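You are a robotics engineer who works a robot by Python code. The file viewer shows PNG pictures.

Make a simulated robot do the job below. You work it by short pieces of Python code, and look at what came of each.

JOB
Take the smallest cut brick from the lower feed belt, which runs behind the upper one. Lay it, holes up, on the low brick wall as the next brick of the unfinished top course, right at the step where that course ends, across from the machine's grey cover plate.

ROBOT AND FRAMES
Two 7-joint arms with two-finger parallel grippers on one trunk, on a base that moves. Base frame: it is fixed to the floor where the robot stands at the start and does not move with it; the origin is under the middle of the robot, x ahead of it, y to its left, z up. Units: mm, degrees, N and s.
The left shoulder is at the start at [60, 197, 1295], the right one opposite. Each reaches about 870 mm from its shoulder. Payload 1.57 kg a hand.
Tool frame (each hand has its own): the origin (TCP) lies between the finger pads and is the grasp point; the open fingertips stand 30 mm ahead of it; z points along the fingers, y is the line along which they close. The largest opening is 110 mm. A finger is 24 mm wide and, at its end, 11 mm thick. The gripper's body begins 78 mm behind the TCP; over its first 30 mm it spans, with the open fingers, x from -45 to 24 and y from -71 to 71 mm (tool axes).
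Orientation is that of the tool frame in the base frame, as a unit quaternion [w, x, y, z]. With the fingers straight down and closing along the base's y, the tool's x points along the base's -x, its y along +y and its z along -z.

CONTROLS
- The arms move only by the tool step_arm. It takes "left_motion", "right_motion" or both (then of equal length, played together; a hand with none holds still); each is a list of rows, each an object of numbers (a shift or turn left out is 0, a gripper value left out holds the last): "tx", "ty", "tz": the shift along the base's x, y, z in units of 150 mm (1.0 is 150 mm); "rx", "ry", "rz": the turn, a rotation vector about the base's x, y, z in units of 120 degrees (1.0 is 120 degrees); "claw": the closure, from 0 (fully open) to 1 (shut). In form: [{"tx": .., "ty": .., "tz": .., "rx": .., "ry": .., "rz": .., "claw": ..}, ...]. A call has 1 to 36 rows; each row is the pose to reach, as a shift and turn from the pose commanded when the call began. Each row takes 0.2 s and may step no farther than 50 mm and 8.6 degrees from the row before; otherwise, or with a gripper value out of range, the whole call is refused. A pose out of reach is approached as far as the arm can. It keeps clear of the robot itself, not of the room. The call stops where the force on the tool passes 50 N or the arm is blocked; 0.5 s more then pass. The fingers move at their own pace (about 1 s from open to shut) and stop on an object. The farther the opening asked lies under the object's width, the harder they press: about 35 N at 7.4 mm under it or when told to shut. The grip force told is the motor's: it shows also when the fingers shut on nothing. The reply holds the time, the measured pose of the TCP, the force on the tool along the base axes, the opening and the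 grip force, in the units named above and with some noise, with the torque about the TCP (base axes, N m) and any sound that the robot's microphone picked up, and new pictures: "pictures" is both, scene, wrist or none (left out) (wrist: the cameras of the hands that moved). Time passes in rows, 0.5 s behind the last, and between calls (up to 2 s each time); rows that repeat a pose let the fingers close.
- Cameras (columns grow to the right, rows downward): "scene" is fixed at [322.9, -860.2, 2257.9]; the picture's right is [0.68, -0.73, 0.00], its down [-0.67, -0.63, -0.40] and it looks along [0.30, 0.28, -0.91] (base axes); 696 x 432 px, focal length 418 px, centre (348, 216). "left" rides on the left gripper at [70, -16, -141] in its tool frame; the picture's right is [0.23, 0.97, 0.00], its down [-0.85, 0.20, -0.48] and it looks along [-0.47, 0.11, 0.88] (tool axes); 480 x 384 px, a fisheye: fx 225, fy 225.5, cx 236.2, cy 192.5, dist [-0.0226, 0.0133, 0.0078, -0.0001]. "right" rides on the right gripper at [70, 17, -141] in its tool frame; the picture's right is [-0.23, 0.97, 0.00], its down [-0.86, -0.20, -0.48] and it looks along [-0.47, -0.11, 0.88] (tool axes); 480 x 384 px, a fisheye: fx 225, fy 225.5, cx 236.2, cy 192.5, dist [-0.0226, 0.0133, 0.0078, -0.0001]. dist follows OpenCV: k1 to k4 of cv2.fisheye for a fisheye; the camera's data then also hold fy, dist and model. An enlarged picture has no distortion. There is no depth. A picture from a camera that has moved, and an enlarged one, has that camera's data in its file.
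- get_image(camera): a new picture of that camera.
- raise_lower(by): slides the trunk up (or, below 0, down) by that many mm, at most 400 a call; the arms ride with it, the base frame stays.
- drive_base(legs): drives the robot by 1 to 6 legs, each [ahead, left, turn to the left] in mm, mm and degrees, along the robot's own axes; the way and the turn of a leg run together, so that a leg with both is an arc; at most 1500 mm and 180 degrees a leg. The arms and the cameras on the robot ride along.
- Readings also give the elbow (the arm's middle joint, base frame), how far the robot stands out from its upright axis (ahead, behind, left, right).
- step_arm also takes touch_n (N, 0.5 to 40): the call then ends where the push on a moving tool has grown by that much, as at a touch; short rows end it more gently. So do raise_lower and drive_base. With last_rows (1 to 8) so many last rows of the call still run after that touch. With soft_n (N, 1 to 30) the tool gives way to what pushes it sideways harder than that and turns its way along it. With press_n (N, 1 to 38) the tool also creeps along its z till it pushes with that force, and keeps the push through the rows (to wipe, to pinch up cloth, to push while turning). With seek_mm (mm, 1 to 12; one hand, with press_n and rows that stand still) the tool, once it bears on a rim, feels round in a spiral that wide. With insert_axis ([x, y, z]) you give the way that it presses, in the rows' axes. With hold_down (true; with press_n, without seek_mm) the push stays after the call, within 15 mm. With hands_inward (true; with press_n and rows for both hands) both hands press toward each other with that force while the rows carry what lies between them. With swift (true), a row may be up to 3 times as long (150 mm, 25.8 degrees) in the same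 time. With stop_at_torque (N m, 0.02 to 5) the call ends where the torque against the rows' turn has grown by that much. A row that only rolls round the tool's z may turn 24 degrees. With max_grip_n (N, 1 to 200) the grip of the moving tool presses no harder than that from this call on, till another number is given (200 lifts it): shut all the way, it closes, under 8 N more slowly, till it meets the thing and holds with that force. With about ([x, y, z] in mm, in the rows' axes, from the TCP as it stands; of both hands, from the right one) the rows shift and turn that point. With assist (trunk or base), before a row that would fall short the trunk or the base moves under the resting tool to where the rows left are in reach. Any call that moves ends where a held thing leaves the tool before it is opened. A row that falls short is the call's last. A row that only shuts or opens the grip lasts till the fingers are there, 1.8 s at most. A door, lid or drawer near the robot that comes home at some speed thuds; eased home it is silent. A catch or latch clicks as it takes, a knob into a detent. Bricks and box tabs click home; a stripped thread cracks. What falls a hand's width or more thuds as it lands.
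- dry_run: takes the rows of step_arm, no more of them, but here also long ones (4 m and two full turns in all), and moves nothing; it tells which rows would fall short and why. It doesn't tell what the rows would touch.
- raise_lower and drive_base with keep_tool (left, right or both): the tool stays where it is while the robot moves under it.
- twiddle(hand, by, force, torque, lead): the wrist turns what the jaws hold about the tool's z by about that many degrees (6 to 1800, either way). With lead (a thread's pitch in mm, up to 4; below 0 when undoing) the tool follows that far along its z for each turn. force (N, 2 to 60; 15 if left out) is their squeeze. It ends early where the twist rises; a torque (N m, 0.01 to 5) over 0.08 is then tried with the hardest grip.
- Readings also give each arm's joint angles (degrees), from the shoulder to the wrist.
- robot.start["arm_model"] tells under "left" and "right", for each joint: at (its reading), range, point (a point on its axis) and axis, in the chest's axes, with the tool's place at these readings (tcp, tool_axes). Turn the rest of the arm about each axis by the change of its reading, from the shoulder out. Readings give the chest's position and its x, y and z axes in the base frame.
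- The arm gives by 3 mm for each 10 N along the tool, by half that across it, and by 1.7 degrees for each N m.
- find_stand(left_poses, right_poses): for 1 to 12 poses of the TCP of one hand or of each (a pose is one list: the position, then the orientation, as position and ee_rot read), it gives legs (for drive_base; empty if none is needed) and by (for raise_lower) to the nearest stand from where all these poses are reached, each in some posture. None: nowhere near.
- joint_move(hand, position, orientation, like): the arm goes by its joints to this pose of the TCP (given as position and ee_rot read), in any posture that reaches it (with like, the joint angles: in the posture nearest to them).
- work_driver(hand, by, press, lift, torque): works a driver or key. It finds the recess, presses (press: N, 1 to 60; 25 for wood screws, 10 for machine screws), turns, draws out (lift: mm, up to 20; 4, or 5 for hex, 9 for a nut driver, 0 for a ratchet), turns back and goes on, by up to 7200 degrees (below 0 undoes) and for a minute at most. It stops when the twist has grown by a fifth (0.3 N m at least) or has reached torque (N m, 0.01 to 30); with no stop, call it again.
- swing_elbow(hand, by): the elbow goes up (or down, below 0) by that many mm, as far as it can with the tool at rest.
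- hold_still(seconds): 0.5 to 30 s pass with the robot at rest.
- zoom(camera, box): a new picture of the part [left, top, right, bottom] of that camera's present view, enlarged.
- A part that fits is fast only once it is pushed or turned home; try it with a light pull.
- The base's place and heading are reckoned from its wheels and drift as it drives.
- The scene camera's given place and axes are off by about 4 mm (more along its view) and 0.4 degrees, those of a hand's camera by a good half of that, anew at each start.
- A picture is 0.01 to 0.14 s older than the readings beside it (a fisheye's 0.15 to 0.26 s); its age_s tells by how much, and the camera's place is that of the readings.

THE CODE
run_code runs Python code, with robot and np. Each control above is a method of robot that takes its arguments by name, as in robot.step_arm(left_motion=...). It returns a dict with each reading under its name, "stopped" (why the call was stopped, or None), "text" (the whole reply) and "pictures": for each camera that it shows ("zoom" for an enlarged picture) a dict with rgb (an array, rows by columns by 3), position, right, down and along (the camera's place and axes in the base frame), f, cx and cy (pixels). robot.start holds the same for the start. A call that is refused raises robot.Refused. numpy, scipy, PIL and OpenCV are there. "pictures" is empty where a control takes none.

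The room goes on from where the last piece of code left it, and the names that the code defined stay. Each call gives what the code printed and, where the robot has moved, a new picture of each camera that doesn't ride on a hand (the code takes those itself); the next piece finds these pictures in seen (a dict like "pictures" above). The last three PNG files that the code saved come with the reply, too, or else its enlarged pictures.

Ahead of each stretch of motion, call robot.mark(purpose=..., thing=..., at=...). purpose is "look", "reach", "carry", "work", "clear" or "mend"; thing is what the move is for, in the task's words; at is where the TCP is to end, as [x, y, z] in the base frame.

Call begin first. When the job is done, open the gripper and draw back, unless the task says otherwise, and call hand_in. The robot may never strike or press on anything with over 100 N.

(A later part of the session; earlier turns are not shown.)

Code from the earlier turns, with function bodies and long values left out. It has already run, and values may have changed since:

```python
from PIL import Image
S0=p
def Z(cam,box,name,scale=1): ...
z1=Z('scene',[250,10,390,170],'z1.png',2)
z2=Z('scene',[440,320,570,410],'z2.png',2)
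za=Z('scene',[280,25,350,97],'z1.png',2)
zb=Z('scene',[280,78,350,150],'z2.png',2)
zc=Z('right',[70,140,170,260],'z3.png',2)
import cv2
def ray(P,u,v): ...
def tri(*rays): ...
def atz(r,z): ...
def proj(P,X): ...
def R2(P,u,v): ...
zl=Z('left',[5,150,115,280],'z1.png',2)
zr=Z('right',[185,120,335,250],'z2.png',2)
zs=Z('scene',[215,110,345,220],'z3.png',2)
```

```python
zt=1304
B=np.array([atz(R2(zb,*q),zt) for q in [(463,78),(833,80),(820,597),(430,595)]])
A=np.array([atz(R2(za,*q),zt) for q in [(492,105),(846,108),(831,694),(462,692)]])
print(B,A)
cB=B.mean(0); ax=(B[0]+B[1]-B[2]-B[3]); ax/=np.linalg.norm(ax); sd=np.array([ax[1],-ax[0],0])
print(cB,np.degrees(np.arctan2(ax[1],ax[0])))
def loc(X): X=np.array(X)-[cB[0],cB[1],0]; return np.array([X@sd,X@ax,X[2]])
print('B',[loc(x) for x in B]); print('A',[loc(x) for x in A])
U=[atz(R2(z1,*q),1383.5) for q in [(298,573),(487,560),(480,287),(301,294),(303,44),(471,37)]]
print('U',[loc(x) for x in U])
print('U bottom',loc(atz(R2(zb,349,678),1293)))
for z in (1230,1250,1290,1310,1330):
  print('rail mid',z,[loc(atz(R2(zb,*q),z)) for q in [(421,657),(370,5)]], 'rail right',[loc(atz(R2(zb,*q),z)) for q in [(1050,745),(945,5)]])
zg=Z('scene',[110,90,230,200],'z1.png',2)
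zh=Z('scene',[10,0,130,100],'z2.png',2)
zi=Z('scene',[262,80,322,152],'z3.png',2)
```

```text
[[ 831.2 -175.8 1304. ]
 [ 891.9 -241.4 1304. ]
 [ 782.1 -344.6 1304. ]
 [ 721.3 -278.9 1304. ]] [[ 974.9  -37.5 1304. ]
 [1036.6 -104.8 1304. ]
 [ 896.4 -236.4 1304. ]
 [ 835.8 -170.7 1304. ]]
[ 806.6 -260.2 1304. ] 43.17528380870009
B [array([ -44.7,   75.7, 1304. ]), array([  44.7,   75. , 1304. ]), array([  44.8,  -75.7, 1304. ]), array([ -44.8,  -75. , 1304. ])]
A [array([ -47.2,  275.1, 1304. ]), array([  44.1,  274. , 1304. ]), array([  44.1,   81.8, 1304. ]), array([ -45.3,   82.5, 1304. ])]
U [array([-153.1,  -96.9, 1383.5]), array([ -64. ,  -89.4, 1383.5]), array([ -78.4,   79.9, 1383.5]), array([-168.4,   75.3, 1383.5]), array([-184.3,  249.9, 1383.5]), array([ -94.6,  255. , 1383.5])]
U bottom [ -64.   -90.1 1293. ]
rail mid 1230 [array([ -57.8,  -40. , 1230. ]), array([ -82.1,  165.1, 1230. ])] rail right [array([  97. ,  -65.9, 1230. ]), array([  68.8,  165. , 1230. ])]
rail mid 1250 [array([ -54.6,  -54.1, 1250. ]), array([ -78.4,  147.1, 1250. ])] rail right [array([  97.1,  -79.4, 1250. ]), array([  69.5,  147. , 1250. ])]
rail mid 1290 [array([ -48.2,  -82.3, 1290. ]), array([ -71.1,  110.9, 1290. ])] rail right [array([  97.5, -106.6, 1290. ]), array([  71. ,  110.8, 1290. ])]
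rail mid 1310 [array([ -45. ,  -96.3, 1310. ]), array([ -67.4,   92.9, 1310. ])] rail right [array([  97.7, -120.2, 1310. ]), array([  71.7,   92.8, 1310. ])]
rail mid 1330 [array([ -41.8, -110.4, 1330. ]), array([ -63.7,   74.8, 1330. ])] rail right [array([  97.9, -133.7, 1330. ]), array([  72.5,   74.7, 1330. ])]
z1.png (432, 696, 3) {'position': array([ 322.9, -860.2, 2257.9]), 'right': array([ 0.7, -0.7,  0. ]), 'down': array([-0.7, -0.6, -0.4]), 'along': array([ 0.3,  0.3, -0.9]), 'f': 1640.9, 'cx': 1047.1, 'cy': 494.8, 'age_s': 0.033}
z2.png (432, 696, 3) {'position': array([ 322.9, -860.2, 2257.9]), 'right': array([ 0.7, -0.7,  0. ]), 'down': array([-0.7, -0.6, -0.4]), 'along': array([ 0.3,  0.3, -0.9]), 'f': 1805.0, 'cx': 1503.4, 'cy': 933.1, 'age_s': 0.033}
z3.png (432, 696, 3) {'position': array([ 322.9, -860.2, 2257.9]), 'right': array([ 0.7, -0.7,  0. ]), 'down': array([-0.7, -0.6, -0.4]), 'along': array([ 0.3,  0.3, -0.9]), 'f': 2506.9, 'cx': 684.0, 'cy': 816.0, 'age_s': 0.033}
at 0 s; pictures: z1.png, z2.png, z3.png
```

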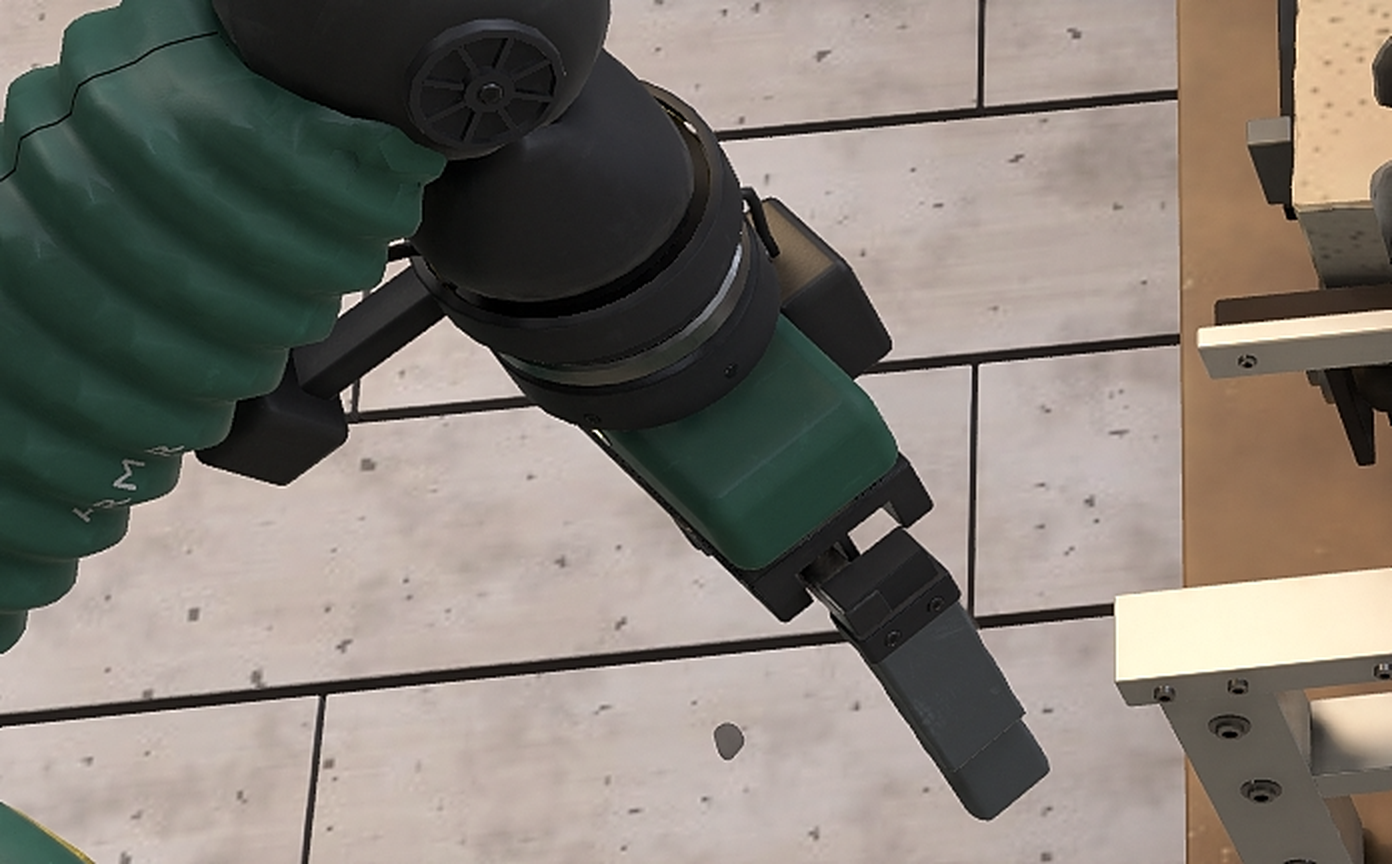

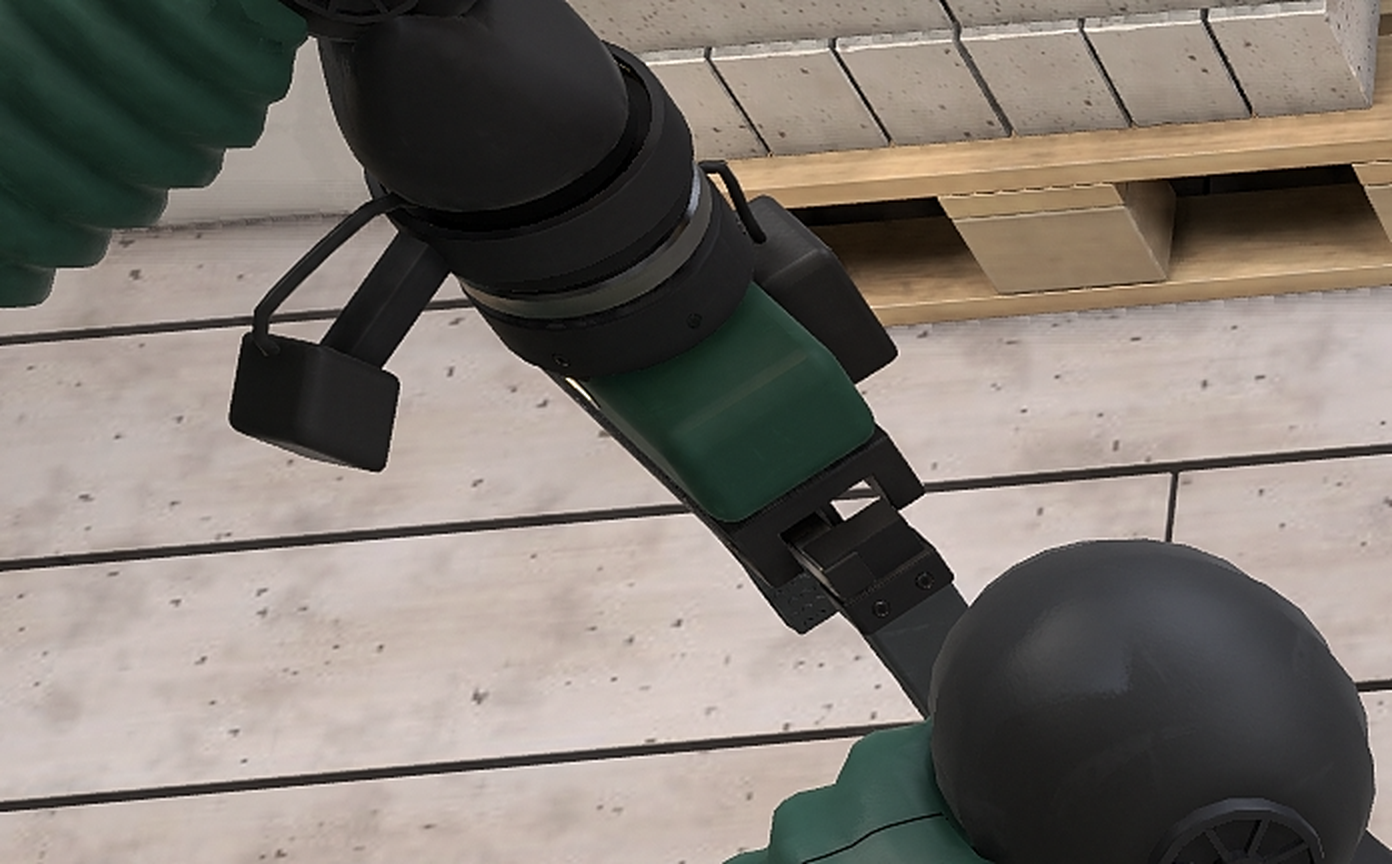

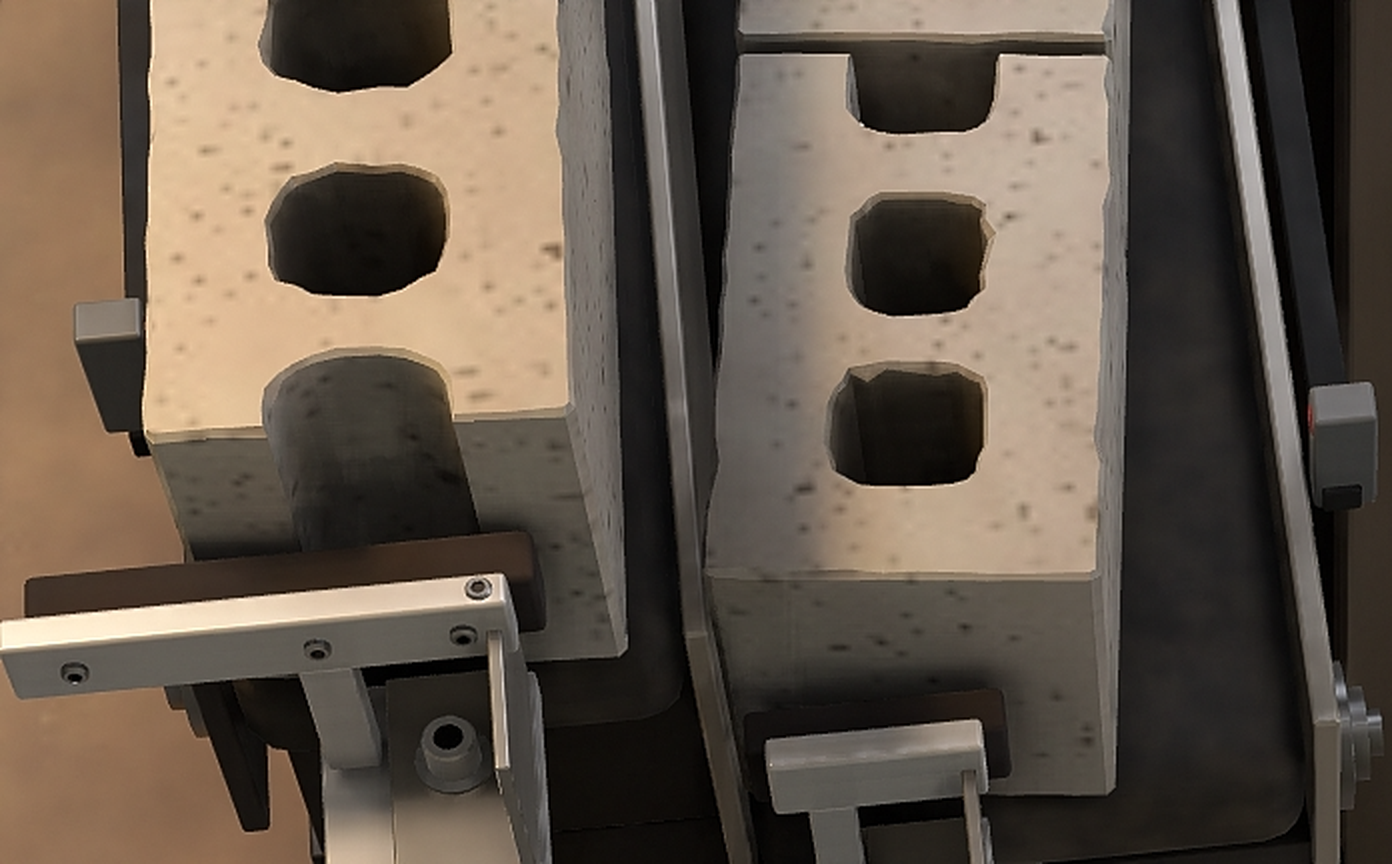

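```python
zw=Z('scene',[120,220,330,420],'z1.png',2)
zx=Z('right',[190,0,330,130],'z2.png',2)
zy=Z('left',[150,0,300,130],'z3.png',2)
```

```text
z1.png (432, 696, 3) {'position': array([ 322.9, -860.2, 2257.9]), 'right': array([ 0.7, -0.7,  0. ]), 'down': array([-0.7, -0.6, -0.4]), 'along': array([ 0.3,  0.3, -0.9]), 'f': 902.5, 'cx': 613.7, 'cy': -8.6, 'age_s': 0.033}
z2.png (480, 480, 3) {'position': array([ 349.6, -290.2, 1637.8]), 'right': array([0.2, 1. , 0. ]), 'down': array([ 0.9, -0.2,  0.5]), 'along': array([ 0.5, -0.1, -0.9]), 'f': 489.5, 'cx': 158.1, 'cy': 619.8, 'age_s': 0.18}
z3.png (480, 480, 3) {'position': array([ 375.5,   55.5, 1602.1]), 'right': array([-0.2,  1. ,  0. ]), 'down': array([0.9, 0.2, 0.5]), 'along': array([ 0.5,  0.1, -0.9]), 'f': 498.3, 'cx': 279.6, 'cy': 622.0, 'age_s': 0.188}
at 0 s; pictures: z1.png, z2.png, z3.png
```

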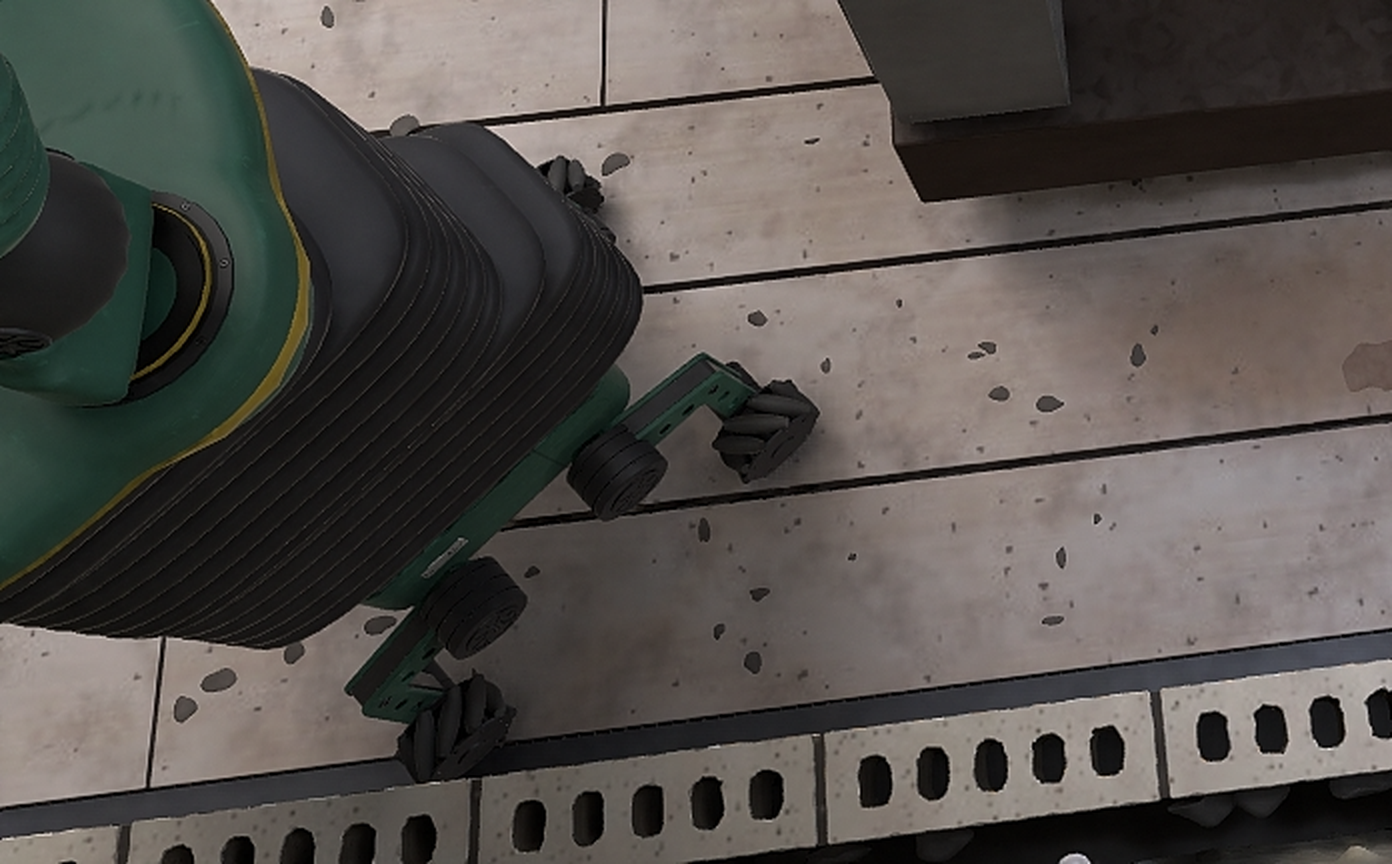

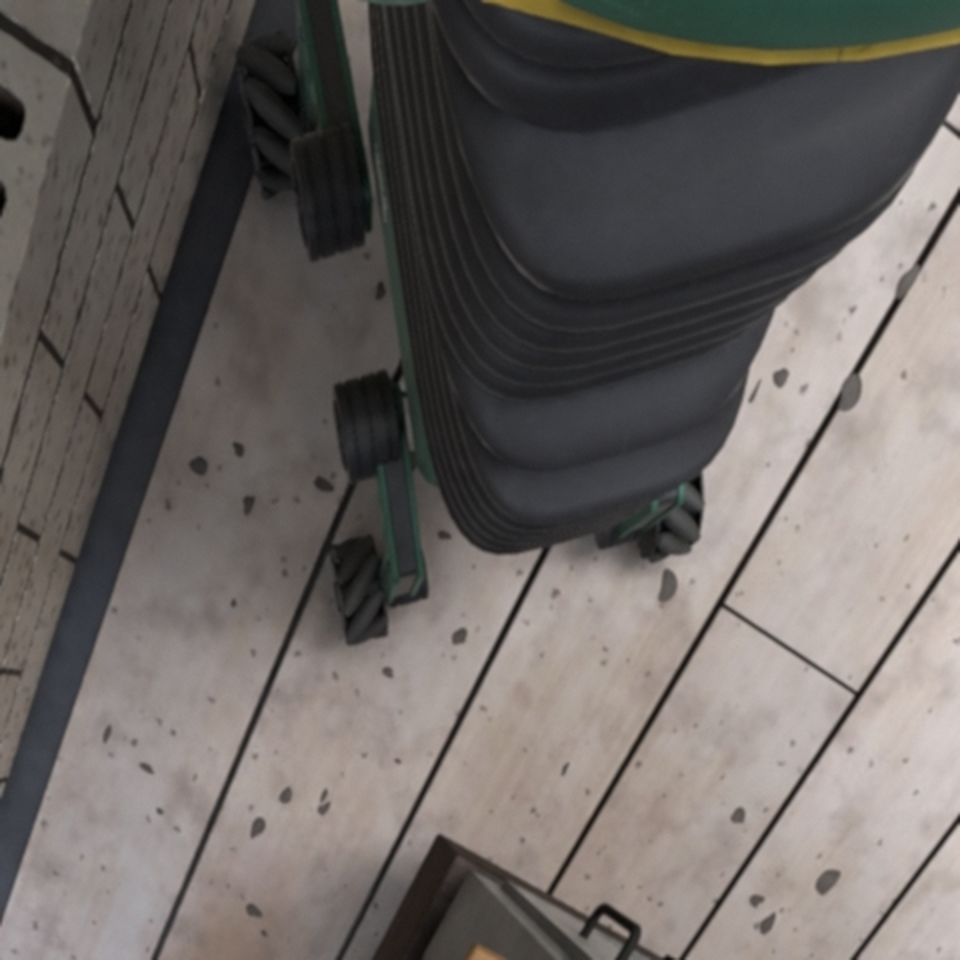

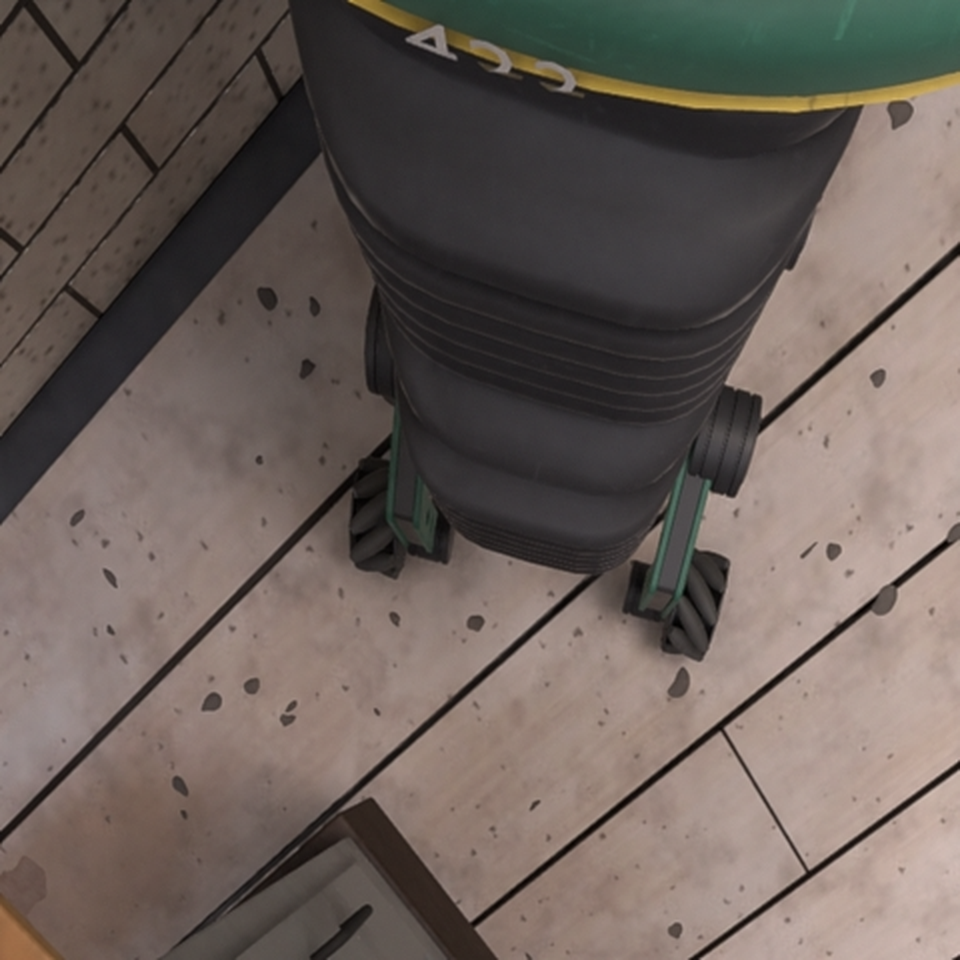

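```python
a=atz(R2(S0,0,848),513);b=atz(R2(S0,968,722),513)
print('wall dir',np.degrees(np.arctan2(*(b-a)[1::-1])))
a=atz(R2(zw,0,807),0);b=atz(R2(z2,1391,203),0)
print('floor line dir',np.degrees(np.arctan2(*(b-a)[1::-1])))
th=np.arctan2(*(b-a)[1::-1])
eu=np.array([np.cos(th),np.sin(th),0]);ev=np.array([-np.sin(th),np.cos(th),0])
def uv(X): X=np.array(X,float); return np.array([X@eu,X@ev,X[2]])
def xy(u,v,z): return eu*u+ev*v+np.array([0,0,z])
def T(n,*r):
    x,e=tri(*r);print(n,x,'uv',uv(x),e);return x
def Pz(n,P,q,z):
    x=atz(R2(P,*q),z);print(n,x,'uv',uv(x));return x
T('plinth top corner',R2(zw,893,143),R2(zx,442,835),R2(zy,370,798))
Pz('plinth foot',zw,(922,202),0)
Pz('plinth foot R',S0,(862,498),0)
Pz('wall foot',zw,(0,807),0)
Pz('wall low top in',zw,(820,734),513);Pz('wall low top in',zw,(130,824),513);Pz('wall low top in',zw,(1155,691),513);Pz('wall low top out',zw,(1163,797),513)
Pz('wheel FR front out',zw,(820,412),60);Pz('wheel RR back out',zw,(440,780),60)
T('wheel FR',R2(zx,350,642),R2(zy,357,568))
T('wheel FL',R2(zx,690,550),R2(zy,702,659))
for n,x in [('table',[479.2,-230.6,1099.5]),('beam',[493.7,-246.3,1285.3]),('screw low',[679.8,-376.7,1217.6]),('brick',cB),('wall top in',[806.6,-1157.1,611.3])]: print(n,uv(x))
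T('sensor box',R2(zs,1022,735),R2(zr,113,688))
T('sensor box2',R2(zs,1092,728),R2(zr,91,733))
T('cable',R2(zs,950,820),R2(zr,88,597))
T('handle',R2(zs,578,750),R2(zr,385,335))
T('cab handle',R2(zx,603,908),R2(zy,367,910))
T('cab corner',R2(zx,473,868),R2(zy,348,836),R2(zw,910,122))
T('hip motor',R2(zw,635,490),R2(zx,342,430))
print(robot.start['text'])
```

```text
wall dir -39.945834148834116
floor line dir -40.018960140321646
plinth top corner [ 529.6 -146.8  323.8] uv [500.  228.1 323.8] [18.7, 21.8, 13.0]
plinth foot [ 553.6 -100.9    0. ] uv [488.9 278.7   0. ]
plinth foot R [1225.4 -664.3    0. ] uv [1365.6  279.3    0. ]
wall foot [-651.7  140.7    0. ] uv [-589.6 -311.3    0. ]
wall low top in [ 102.3 -568.5  513. ] uv [ 443.9 -369.6  513. ]
wall low top in [-359.7 -181.8  513. ] uv [-158.6 -370.6  513. ]
wall low top in [ 332.5 -761.9  513. ] uv [ 744.6 -369.6  513. ]
wall low top out [ 274.8 -827.6  513. ] uv [ 742.6 -457.1  513. ]
wheel FR front out [ 284.2 -224.    60. ] uv [361.7  11.2  60. ]
wheel RR back out [-275.9 -219.3   60. ] uv [ -70.2 -345.4   60. ]
wheel FR [ 286.  -225.5   81.3] uv [364.   11.2  81.3] [2.1, 2.1]
wheel FL [284.  229.8  81.6] uv [ 69.7 358.7  81.6] [0.5, 0.5]
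table [ 515.3  131.5 1099.5]
beam [ 536.5  128.8 1285.3]
screw low [ 762.8  148.7 1217.6]
brick [ 785.   319.4 1304. ]
wall top in [1361.8 -367.5  611.3]
sensor box [ 649.9 -449.6 1173.4] uv [ 786.8   73.6 1173.4] [0.5, 0.5]
sensor box2 [ 669.8 -466.2 1173.8] uv [ 812.8   73.7 1173.8] [1.1, 1.1]
cable [ 610.8 -450.1 1160.9] uv [ 757.2   48.1 1160.9] [0.2, 0.2]
handle [ 545.9 -304.2 1106.8] uv [ 613.7  118.1 1106.8] [1.2, 1.2]
cab handle [567.4 -69.2 702.8] uv [479.  311.9 702.8] [0.4, 0.4]
cab corner [ 564.4 -145.6  368.9] uv [525.9 251.4 368.9] [5.8, 3.2, 5.6]
hip motor [  95.4 -199.6  263.3] uv [201.4 -91.5 263.3] [1.1, 1.1]
time_s: 0.0
left_position: [445.5, 72.5, 1462.0]
left_ee_rot: [-0.001, 0.0, 1.0, 0.0]
left_contact_force: [-0.7, 0.1, -0.4]
left_wrist_torque: [-0.03, 0.0, -0.01]
left_grip_width: 109.8
left_gripper_force: 0.0
left_joint angles: [-16.0, 14.9, 2.6, 58.8, -0.7, 106.3, 18.4]
left_elbow: [170.1, 162.7, 1585.2]
right_position: [420.4, -306.5, 1496.0]
right_ee_rot: [0.001, 0.0, 1.0, 0.0]
right_contact_force: [0.4, -0.7, -0.6]
right_wrist_torque: [0.0, 0.0, 0.01]
right_grip_width: 109.9
right_gripper_force: 0.1
right_joint angles: [39.7, 13.8, 32.4, 55.4, -7.9, 112.7, -11.0]
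right_elbow: [151.2, -245.3, 1590.3]
trunk travel left (down, up): [-790.0, 200.0]
robot x, y, heading: [-1.0, 2.9, 0.2]
stands out: [491.0, 323.0, 306.0, 378.0]
chest position: [2.7, -1.8, 1294.1]
chest axes: [[1.0, 0.0, -0.0018], [0.0, 1.0, 0.0008], [0.0018, -0.0008, 1.0]]
at 0 s; pictures: none, as the robot has not moved
```

```python
zk=Z('scene',[0,170,230,400],'z1.png',2)
zm=Z('right',[20,20,220,300],'z2.png',2)
zn=Z('left',[0,0,180,200],'z3.png',2)
```

```text
z1.png (432, 696, 3) {'position': array([ 322.9, -860.2, 2257.9]), 'right': array([ 0.7, -0.7,  0. ]), 'down': array([-0.7, -0.6, -0.4]), 'along': array([ 0.3,  0.3, -0.9]), 'f': 784.8, 'cx': 653.6, 'cy': 86.4, 'age_s': 0.033}
z2.png (480, 480, 3) {'position': array([ 349.6, -290.2, 1637.8]), 'right': array([0.2, 1. , 0. ]), 'down': array([ 0.9, -0.2,  0.5]), 'along': array([ 0.5, -0.1, -0.9]), 'f': 162.4, 'cx': 348.1, 'cy': 348.1, 'age_s': 0.18}
z3.png (480, 480, 3) {'position': array([ 375.5,   55.5, 1602.1]), 'right': array([-0.2,  1. ,  0. ]), 'down': array([0.9, 0.2, 0.5]), 'along': array([ 0.5,  0.1, -0.9]), 'f': 218.2, 'cx': 467.8, 'cy': 467.8, 'age_s': 0.188}
at 0 s; pictures: z1.png, z2.png, z3.png
```

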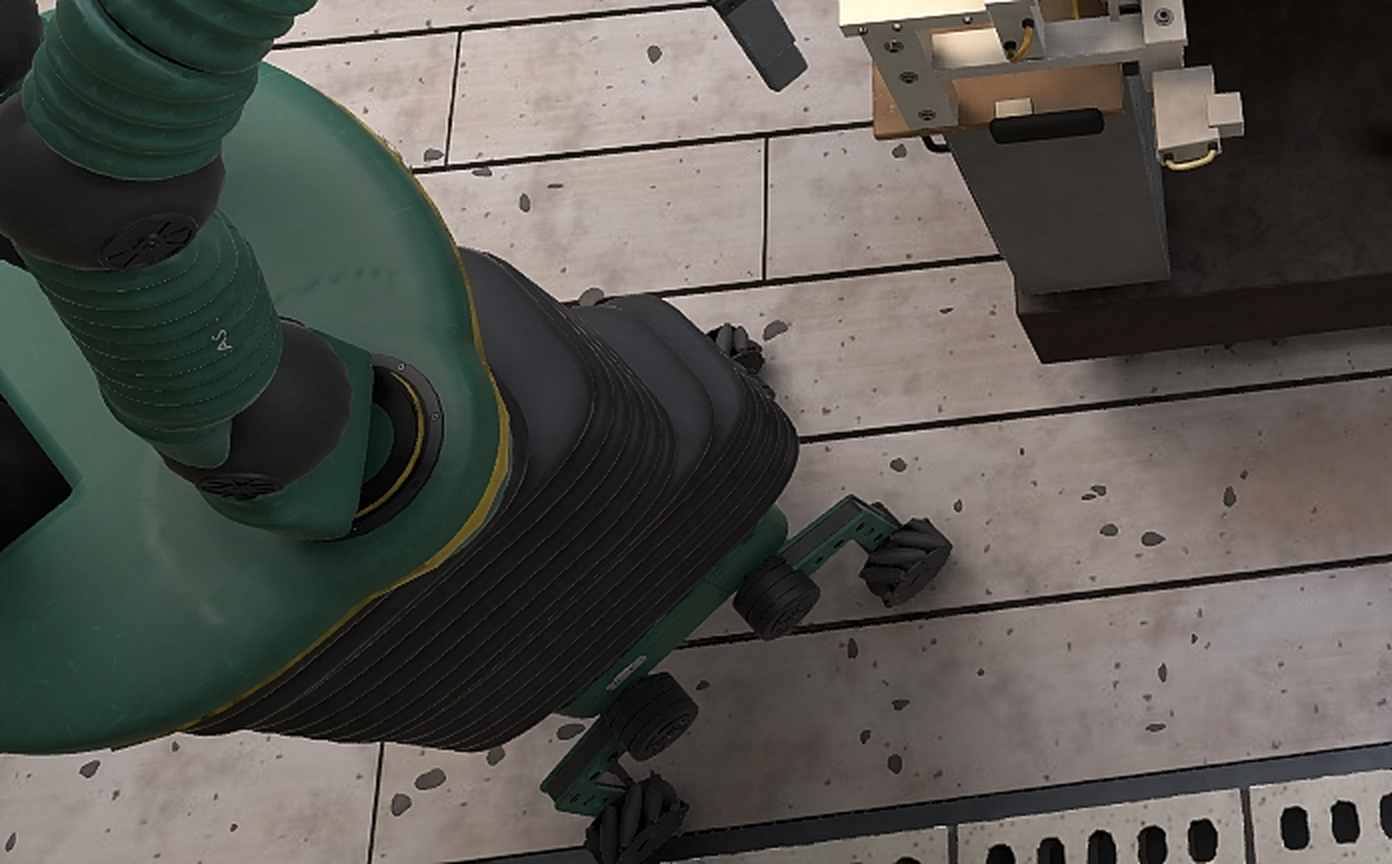

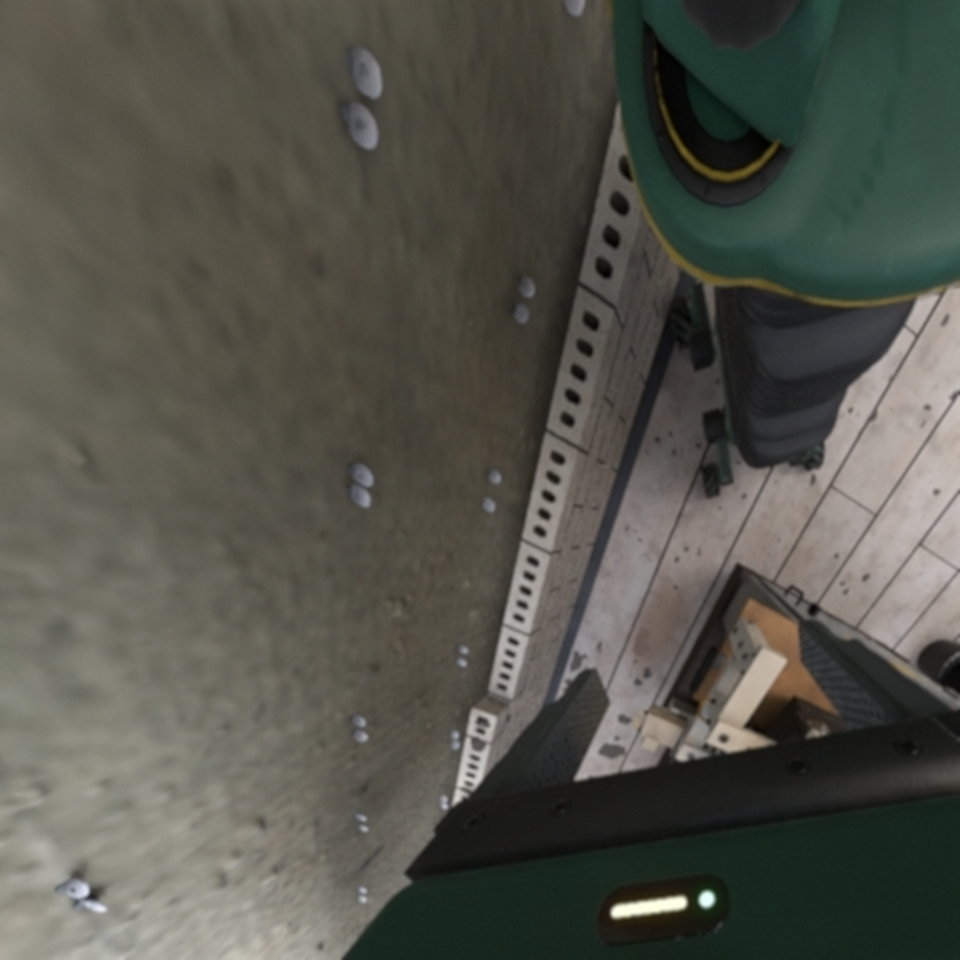

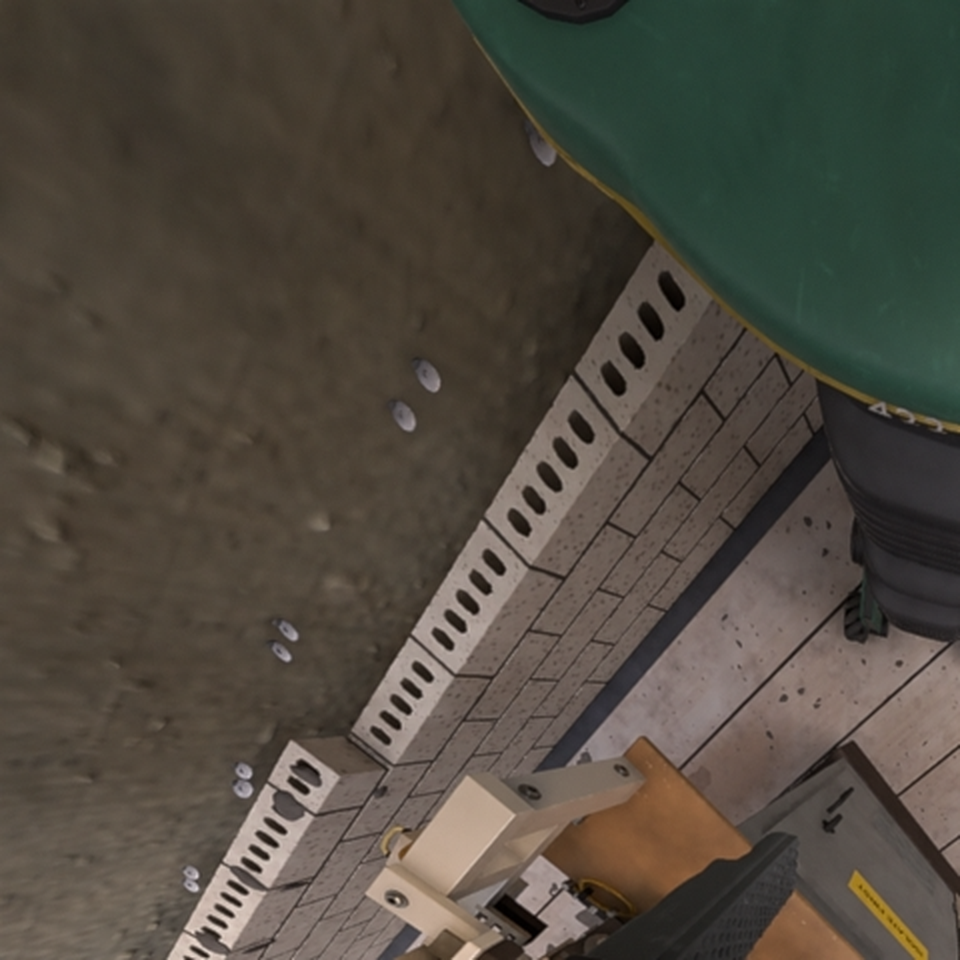

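```python
T('w1',R2(zc,353,213),R2(z2,72,826),R2(zn,288,631))
T('w2',R2(zc,350,268),R2(z2,206,805),R2(zn,282,652))
T('w3',R2(zc,320,580),R2(z2,1099,686),R2(zn,243,772))
T('w4',R2(zc,322,623),R2(z2,1240,661),R2(zn,243,789))
T('w5',R2(zm,360,722),R2(z2,485,828))
T('w6',R2(zm,494,477),R2(zn,428,375))
T('chest notch',R2(zm,750,282),R2(zk,484,365))
T('chest notchL',R2(zm,750,282),R2(zn,700,285))
for z in (1150,1170):
    Pz('chest side',zk,(440,560),z);Pz('chest front',zk,(400,160),z);Pz('chest back',zk,(0,752),z);Pz('chest front',zm,(860,303),z)
Pz('post left foot',z1,(216,241),1099.5);Pz('post left foot',z1,(283,236),1099.5)
Pz('post right foot',z1,(888,765),150);Pz('post right foot',z1,(835,770),150)
for z in (900,1000,1100,1200):
    Pz('cover',S0,(780,363),z);Pz('cover',S0,(734,119),z)
for z in (1250,1290,1313):
    Pz('rail',zb,(430,657),z);Pz('rail',zb,(410,657),z);Pz('rail',zb,(378,5),z);Pz('rail',zb,(358,5),z)
Pz('upper belt edge',zb,(404,700),1293);Pz('lower belt edge',zb,(1028,830),1213.5);Pz('lower belt edge L',zs,(836,335),1213.5)
print([uv(b) for b in B])
from scipy.spatial.transform import Rotation as Rot
def Rdown(yaw,tilt=0):
    # tool pointing down, tool -x toward yaw; tilt>0 leans the fingers forward (toward yaw)
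    return Rot.from_euler('z',yaw,degrees=True)*Rot.from_euler('y',-tilt,degrees=True)*Rot.from_quat([0,1,0,0])
def wq(R): q=R.as_quat(); return [float(q[3]),float(q[0]),float(q[1]),float(q[2])]
def Rq(q): return Rot.from_quat([q[1],q[2],q[3],q[0]])
g=cB+ax*10; 
print(robot.find_stand(right_poses=[[g[0],g[1],1290]+wq(Rdown(43.2)),[g[0],g[1],1480]+wq(Rdown(43.2))])['text'])
pl=xy(1285,-413,590)
print(pl,robot.find_stand(right_poses=[[pl[0],pl[1],590]+wq(Rdown(-40)),[pl[0],pl[1],720]+wq(Rdown(-40))])['text'])
```

```text
w1 [  535.  -1108.1   643.4] uv [1122.3 -504.6  643.4] [0.8, 3.1, 3.5]
w2 [  575.2 -1140.6   637.5] uv [1173.9 -503.6  637.5] [0.4, 3.2, 3.3]
w3 [  848.5 -1370.1   599.8] uv [1530.8 -503.6  599.8] [0.5, 4.7, 5.2]
w4 [  897.6 -1409.3   586. ] uv [1593.6 -502.1  586. ] [0.8, 4.6, 4.2]
w5 [  568.5 -1137.7  1006.6] uv [1167.  -505.7 1006.6] [3.8, 3.8]
w6 [ 136.8 -773.6  632.9] uv [ 602.2 -504.5  632.9] [0.4, 0.4]
chest notch [ 155.3 -187.9 1146. ] uv [ 239.8  -44.  1146. ] [0.3, 0.3]
chest notchL [ 142.  -176.6 1086.4] uv [ 222.3  -43.9 1086.4] [9.9, 9.9]
chest side [  52.9 -286.2 1150. ] uv [ 224.6 -185.2 1150. ]
chest front [ 208.    -4.9 1150. ] uv [ 162.5  129.9 1150. ]
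chest back [-219.2 -179.5 1150. ] uv [ -52.4 -278.4 1150. ]
chest front [ 196.8  -80.2 1150. ] uv [ 202.3   65.1 1150. ]
chest side [  57.8 -296.6 1170. ] uv [ 235. -190. 1170.]
chest front [ 210.   -20.4 1170. ] uv [ 174.   119.5 1170. ]
chest back [-209.4 -191.8 1170. ] uv [ -37.  -281.5 1170. ]
chest front [ 203.1  -88.8 1170. ] uv [ 212.7   62.5 1170. ]
post left foot [ 875.5  243.  1099.5] uv [ 514.2  749.  1099.5]
post left foot [ 909.4  213.3 1099.5] uv [ 559.3  748.1 1099.5]
post right foot [1337.8   29.2  150. ] uv [1005.8  882.6  150. ]
post right foot [1293.4   67.2  150. ] uv [947.3 883.2 150. ]
cover [ 968.7 -467.6  900. ] uv [1042.5  264.8  900. ]
cover [1348.5  -10.4  900. ] uv [1039.4  859.2  900. ]
cover [ 921.1 -496.5 1000. ] uv [1024.7  212.1 1000. ]
cover [1273.  -73. 1000.] uv [1021.8  762.7 1000. ]
cover [ 873.6 -525.4 1100. ] uv [1006.9  159.4 1100. ]
cover [1197.5 -135.5 1100. ] uv [1004.2  666.2 1100. ]
cover [ 826.  -554.3 1200. ] uv [ 989.   106.7 1200. ]
cover [1121.9 -198.1 1200. ] uv [ 986.6  569.7 1200. ]
rail [ 731.3 -259.  1250. ] uv [ 726.6  271.9 1250. ]
rail [ 728.  -255.5 1250. ] uv [ 721.8  272.5 1250. ]
rail [ 861.6 -103.9 1250. ] uv [ 726.6  474.5 1250. ]
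rail [ 858.1 -100.1 1250. ] uv [ 721.5  475.1 1250. ]
rail [ 715.1 -282.8 1290. ] uv [ 729.5  243.2 1290. ]
rail [ 711.9 -279.5 1290. ] uv [ 724.9  243.8 1290. ]
rail [ 840.2 -133.9 1290. ] uv [ 729.6  437.8 1290. ]
rail [ 836.9 -130.3 1290. ] uv [ 724.7  438.4 1290. ]
rail [ 705.8 -296.6 1313. ] uv [ 731.2  226.7 1313. ]
rail [ 702.7 -293.3 1313. ] uv [ 726.7  227.3 1313. ]
rail [ 827.9 -151.1 1313. ] uv [ 731.3  416.7 1313. ]
rail [ 824.7 -147.6 1313. ] uv [ 726.5  417.2 1313. ]
upper belt edge [ 701.6 -288.8 1293. ] uv [ 723.  230. 1293.]
lower belt edge [ 811.2 -381.3 1213.5] uv [ 866.4  229.7 1213.5]
lower belt edge L [ 707.6 -298.4 1213.5] uv [ 733.8  226.5 1213.5]
[array([ 749.6,  399.9, 1304. ]), array([ 838.3,  388.6, 1304. ]), array([ 820.5,  239. , 1304. ]), array([ 731.7,  250.2, 1304. ])]
legs: [[300.0, -75.0, 0.0]]
by: 200.0
[  718.5 -1142.6   590. ] legs: [[900.0, -825.0, 0.0], [0.0, 0.0, -30.0]]
by: 0.0
at 0 s; pictures: scene
```

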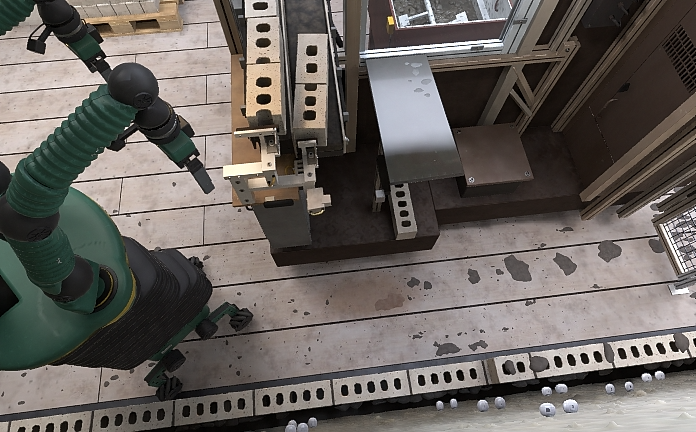

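```python
robot.mark(purpose='reach',thing='smallest cut brick on the lower feed belt',at=[815,-268,1292])
r=robot.drive_base(legs=[[210,-124,0]])
print(r['text'])
S1=r['pictures']['scene']
def grab(cam,name,sc=2):
    P=robot.get_image(camera=cam)['pictures'][cam]
    im=Image.fromarray(P['rgb']);im.resize((im.width*sc,im.height*sc),Image.LANCZOS).save(name);return P
R1=grab('right','r.png');L1=grab('left','l.png')
zr1=Z('right',[370,190,480,340],'z1.png',2)
```

```text
time_s: 2.5
left_position: [660.4, -55.5, 1461.4]
left_ee_rot: [0.0, 0.0, 1.0, 0.002]
left_contact_force: [0.7, 0.8, -0.2]
left_wrist_torque: [0.02, 0.02, -0.01]
left_grip_width: 109.8
left_gripper_force: 0.0
left_joint angles: [-16.1, 15.0, 2.7, 58.7, -0.8, 106.3, 18.4]
left_elbow: [385.2, 39.0, 1584.0]
right_position: [635.8, -435.0, 1496.6]
right_ee_rot: [0.0, 0.0, 1.0, 0.001]
right_contact_force: [-0.5, 0.2, 0.1]
right_wrist_torque: [0.02, -0.01, 0.03]
right_grip_width: 109.9
right_gripper_force: 0.1
right_joint angles: [39.7, 13.9, 32.4, 55.2, -7.9, 112.8, -11.0]
right_elbow: [365.6, -376.6, 1589.1]
trunk travel left (down, up): [-790.0, 200.0]
robot x, y, heading: [215.8, -129.6, 0.2]
stands out: [492.0, 331.0, 307.0, 379.0]
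chest position: [218.0, -130.2, 1294.0]
chest axes: [[1.0, 0.0002, -0.0019], [-0.0002, 1.0, 0.0017], [0.0019, -0.0017, 1.0]]
z1.png (480, 480, 3) {'position': array([ 565.6, -418.2, 1638.1]), 'right': array([0.2, 1. , 0. ]), 'down': array([ 0.9, -0.2,  0.5]), 'along': array([ 0.5, -0.1, -0.9]), 'f': 221.9, 'cx': 4.0, 'cy': 4.0, 'age_s': 0.181}
at 2 s; pictures: scene, r.png, l.png, z1.png
```

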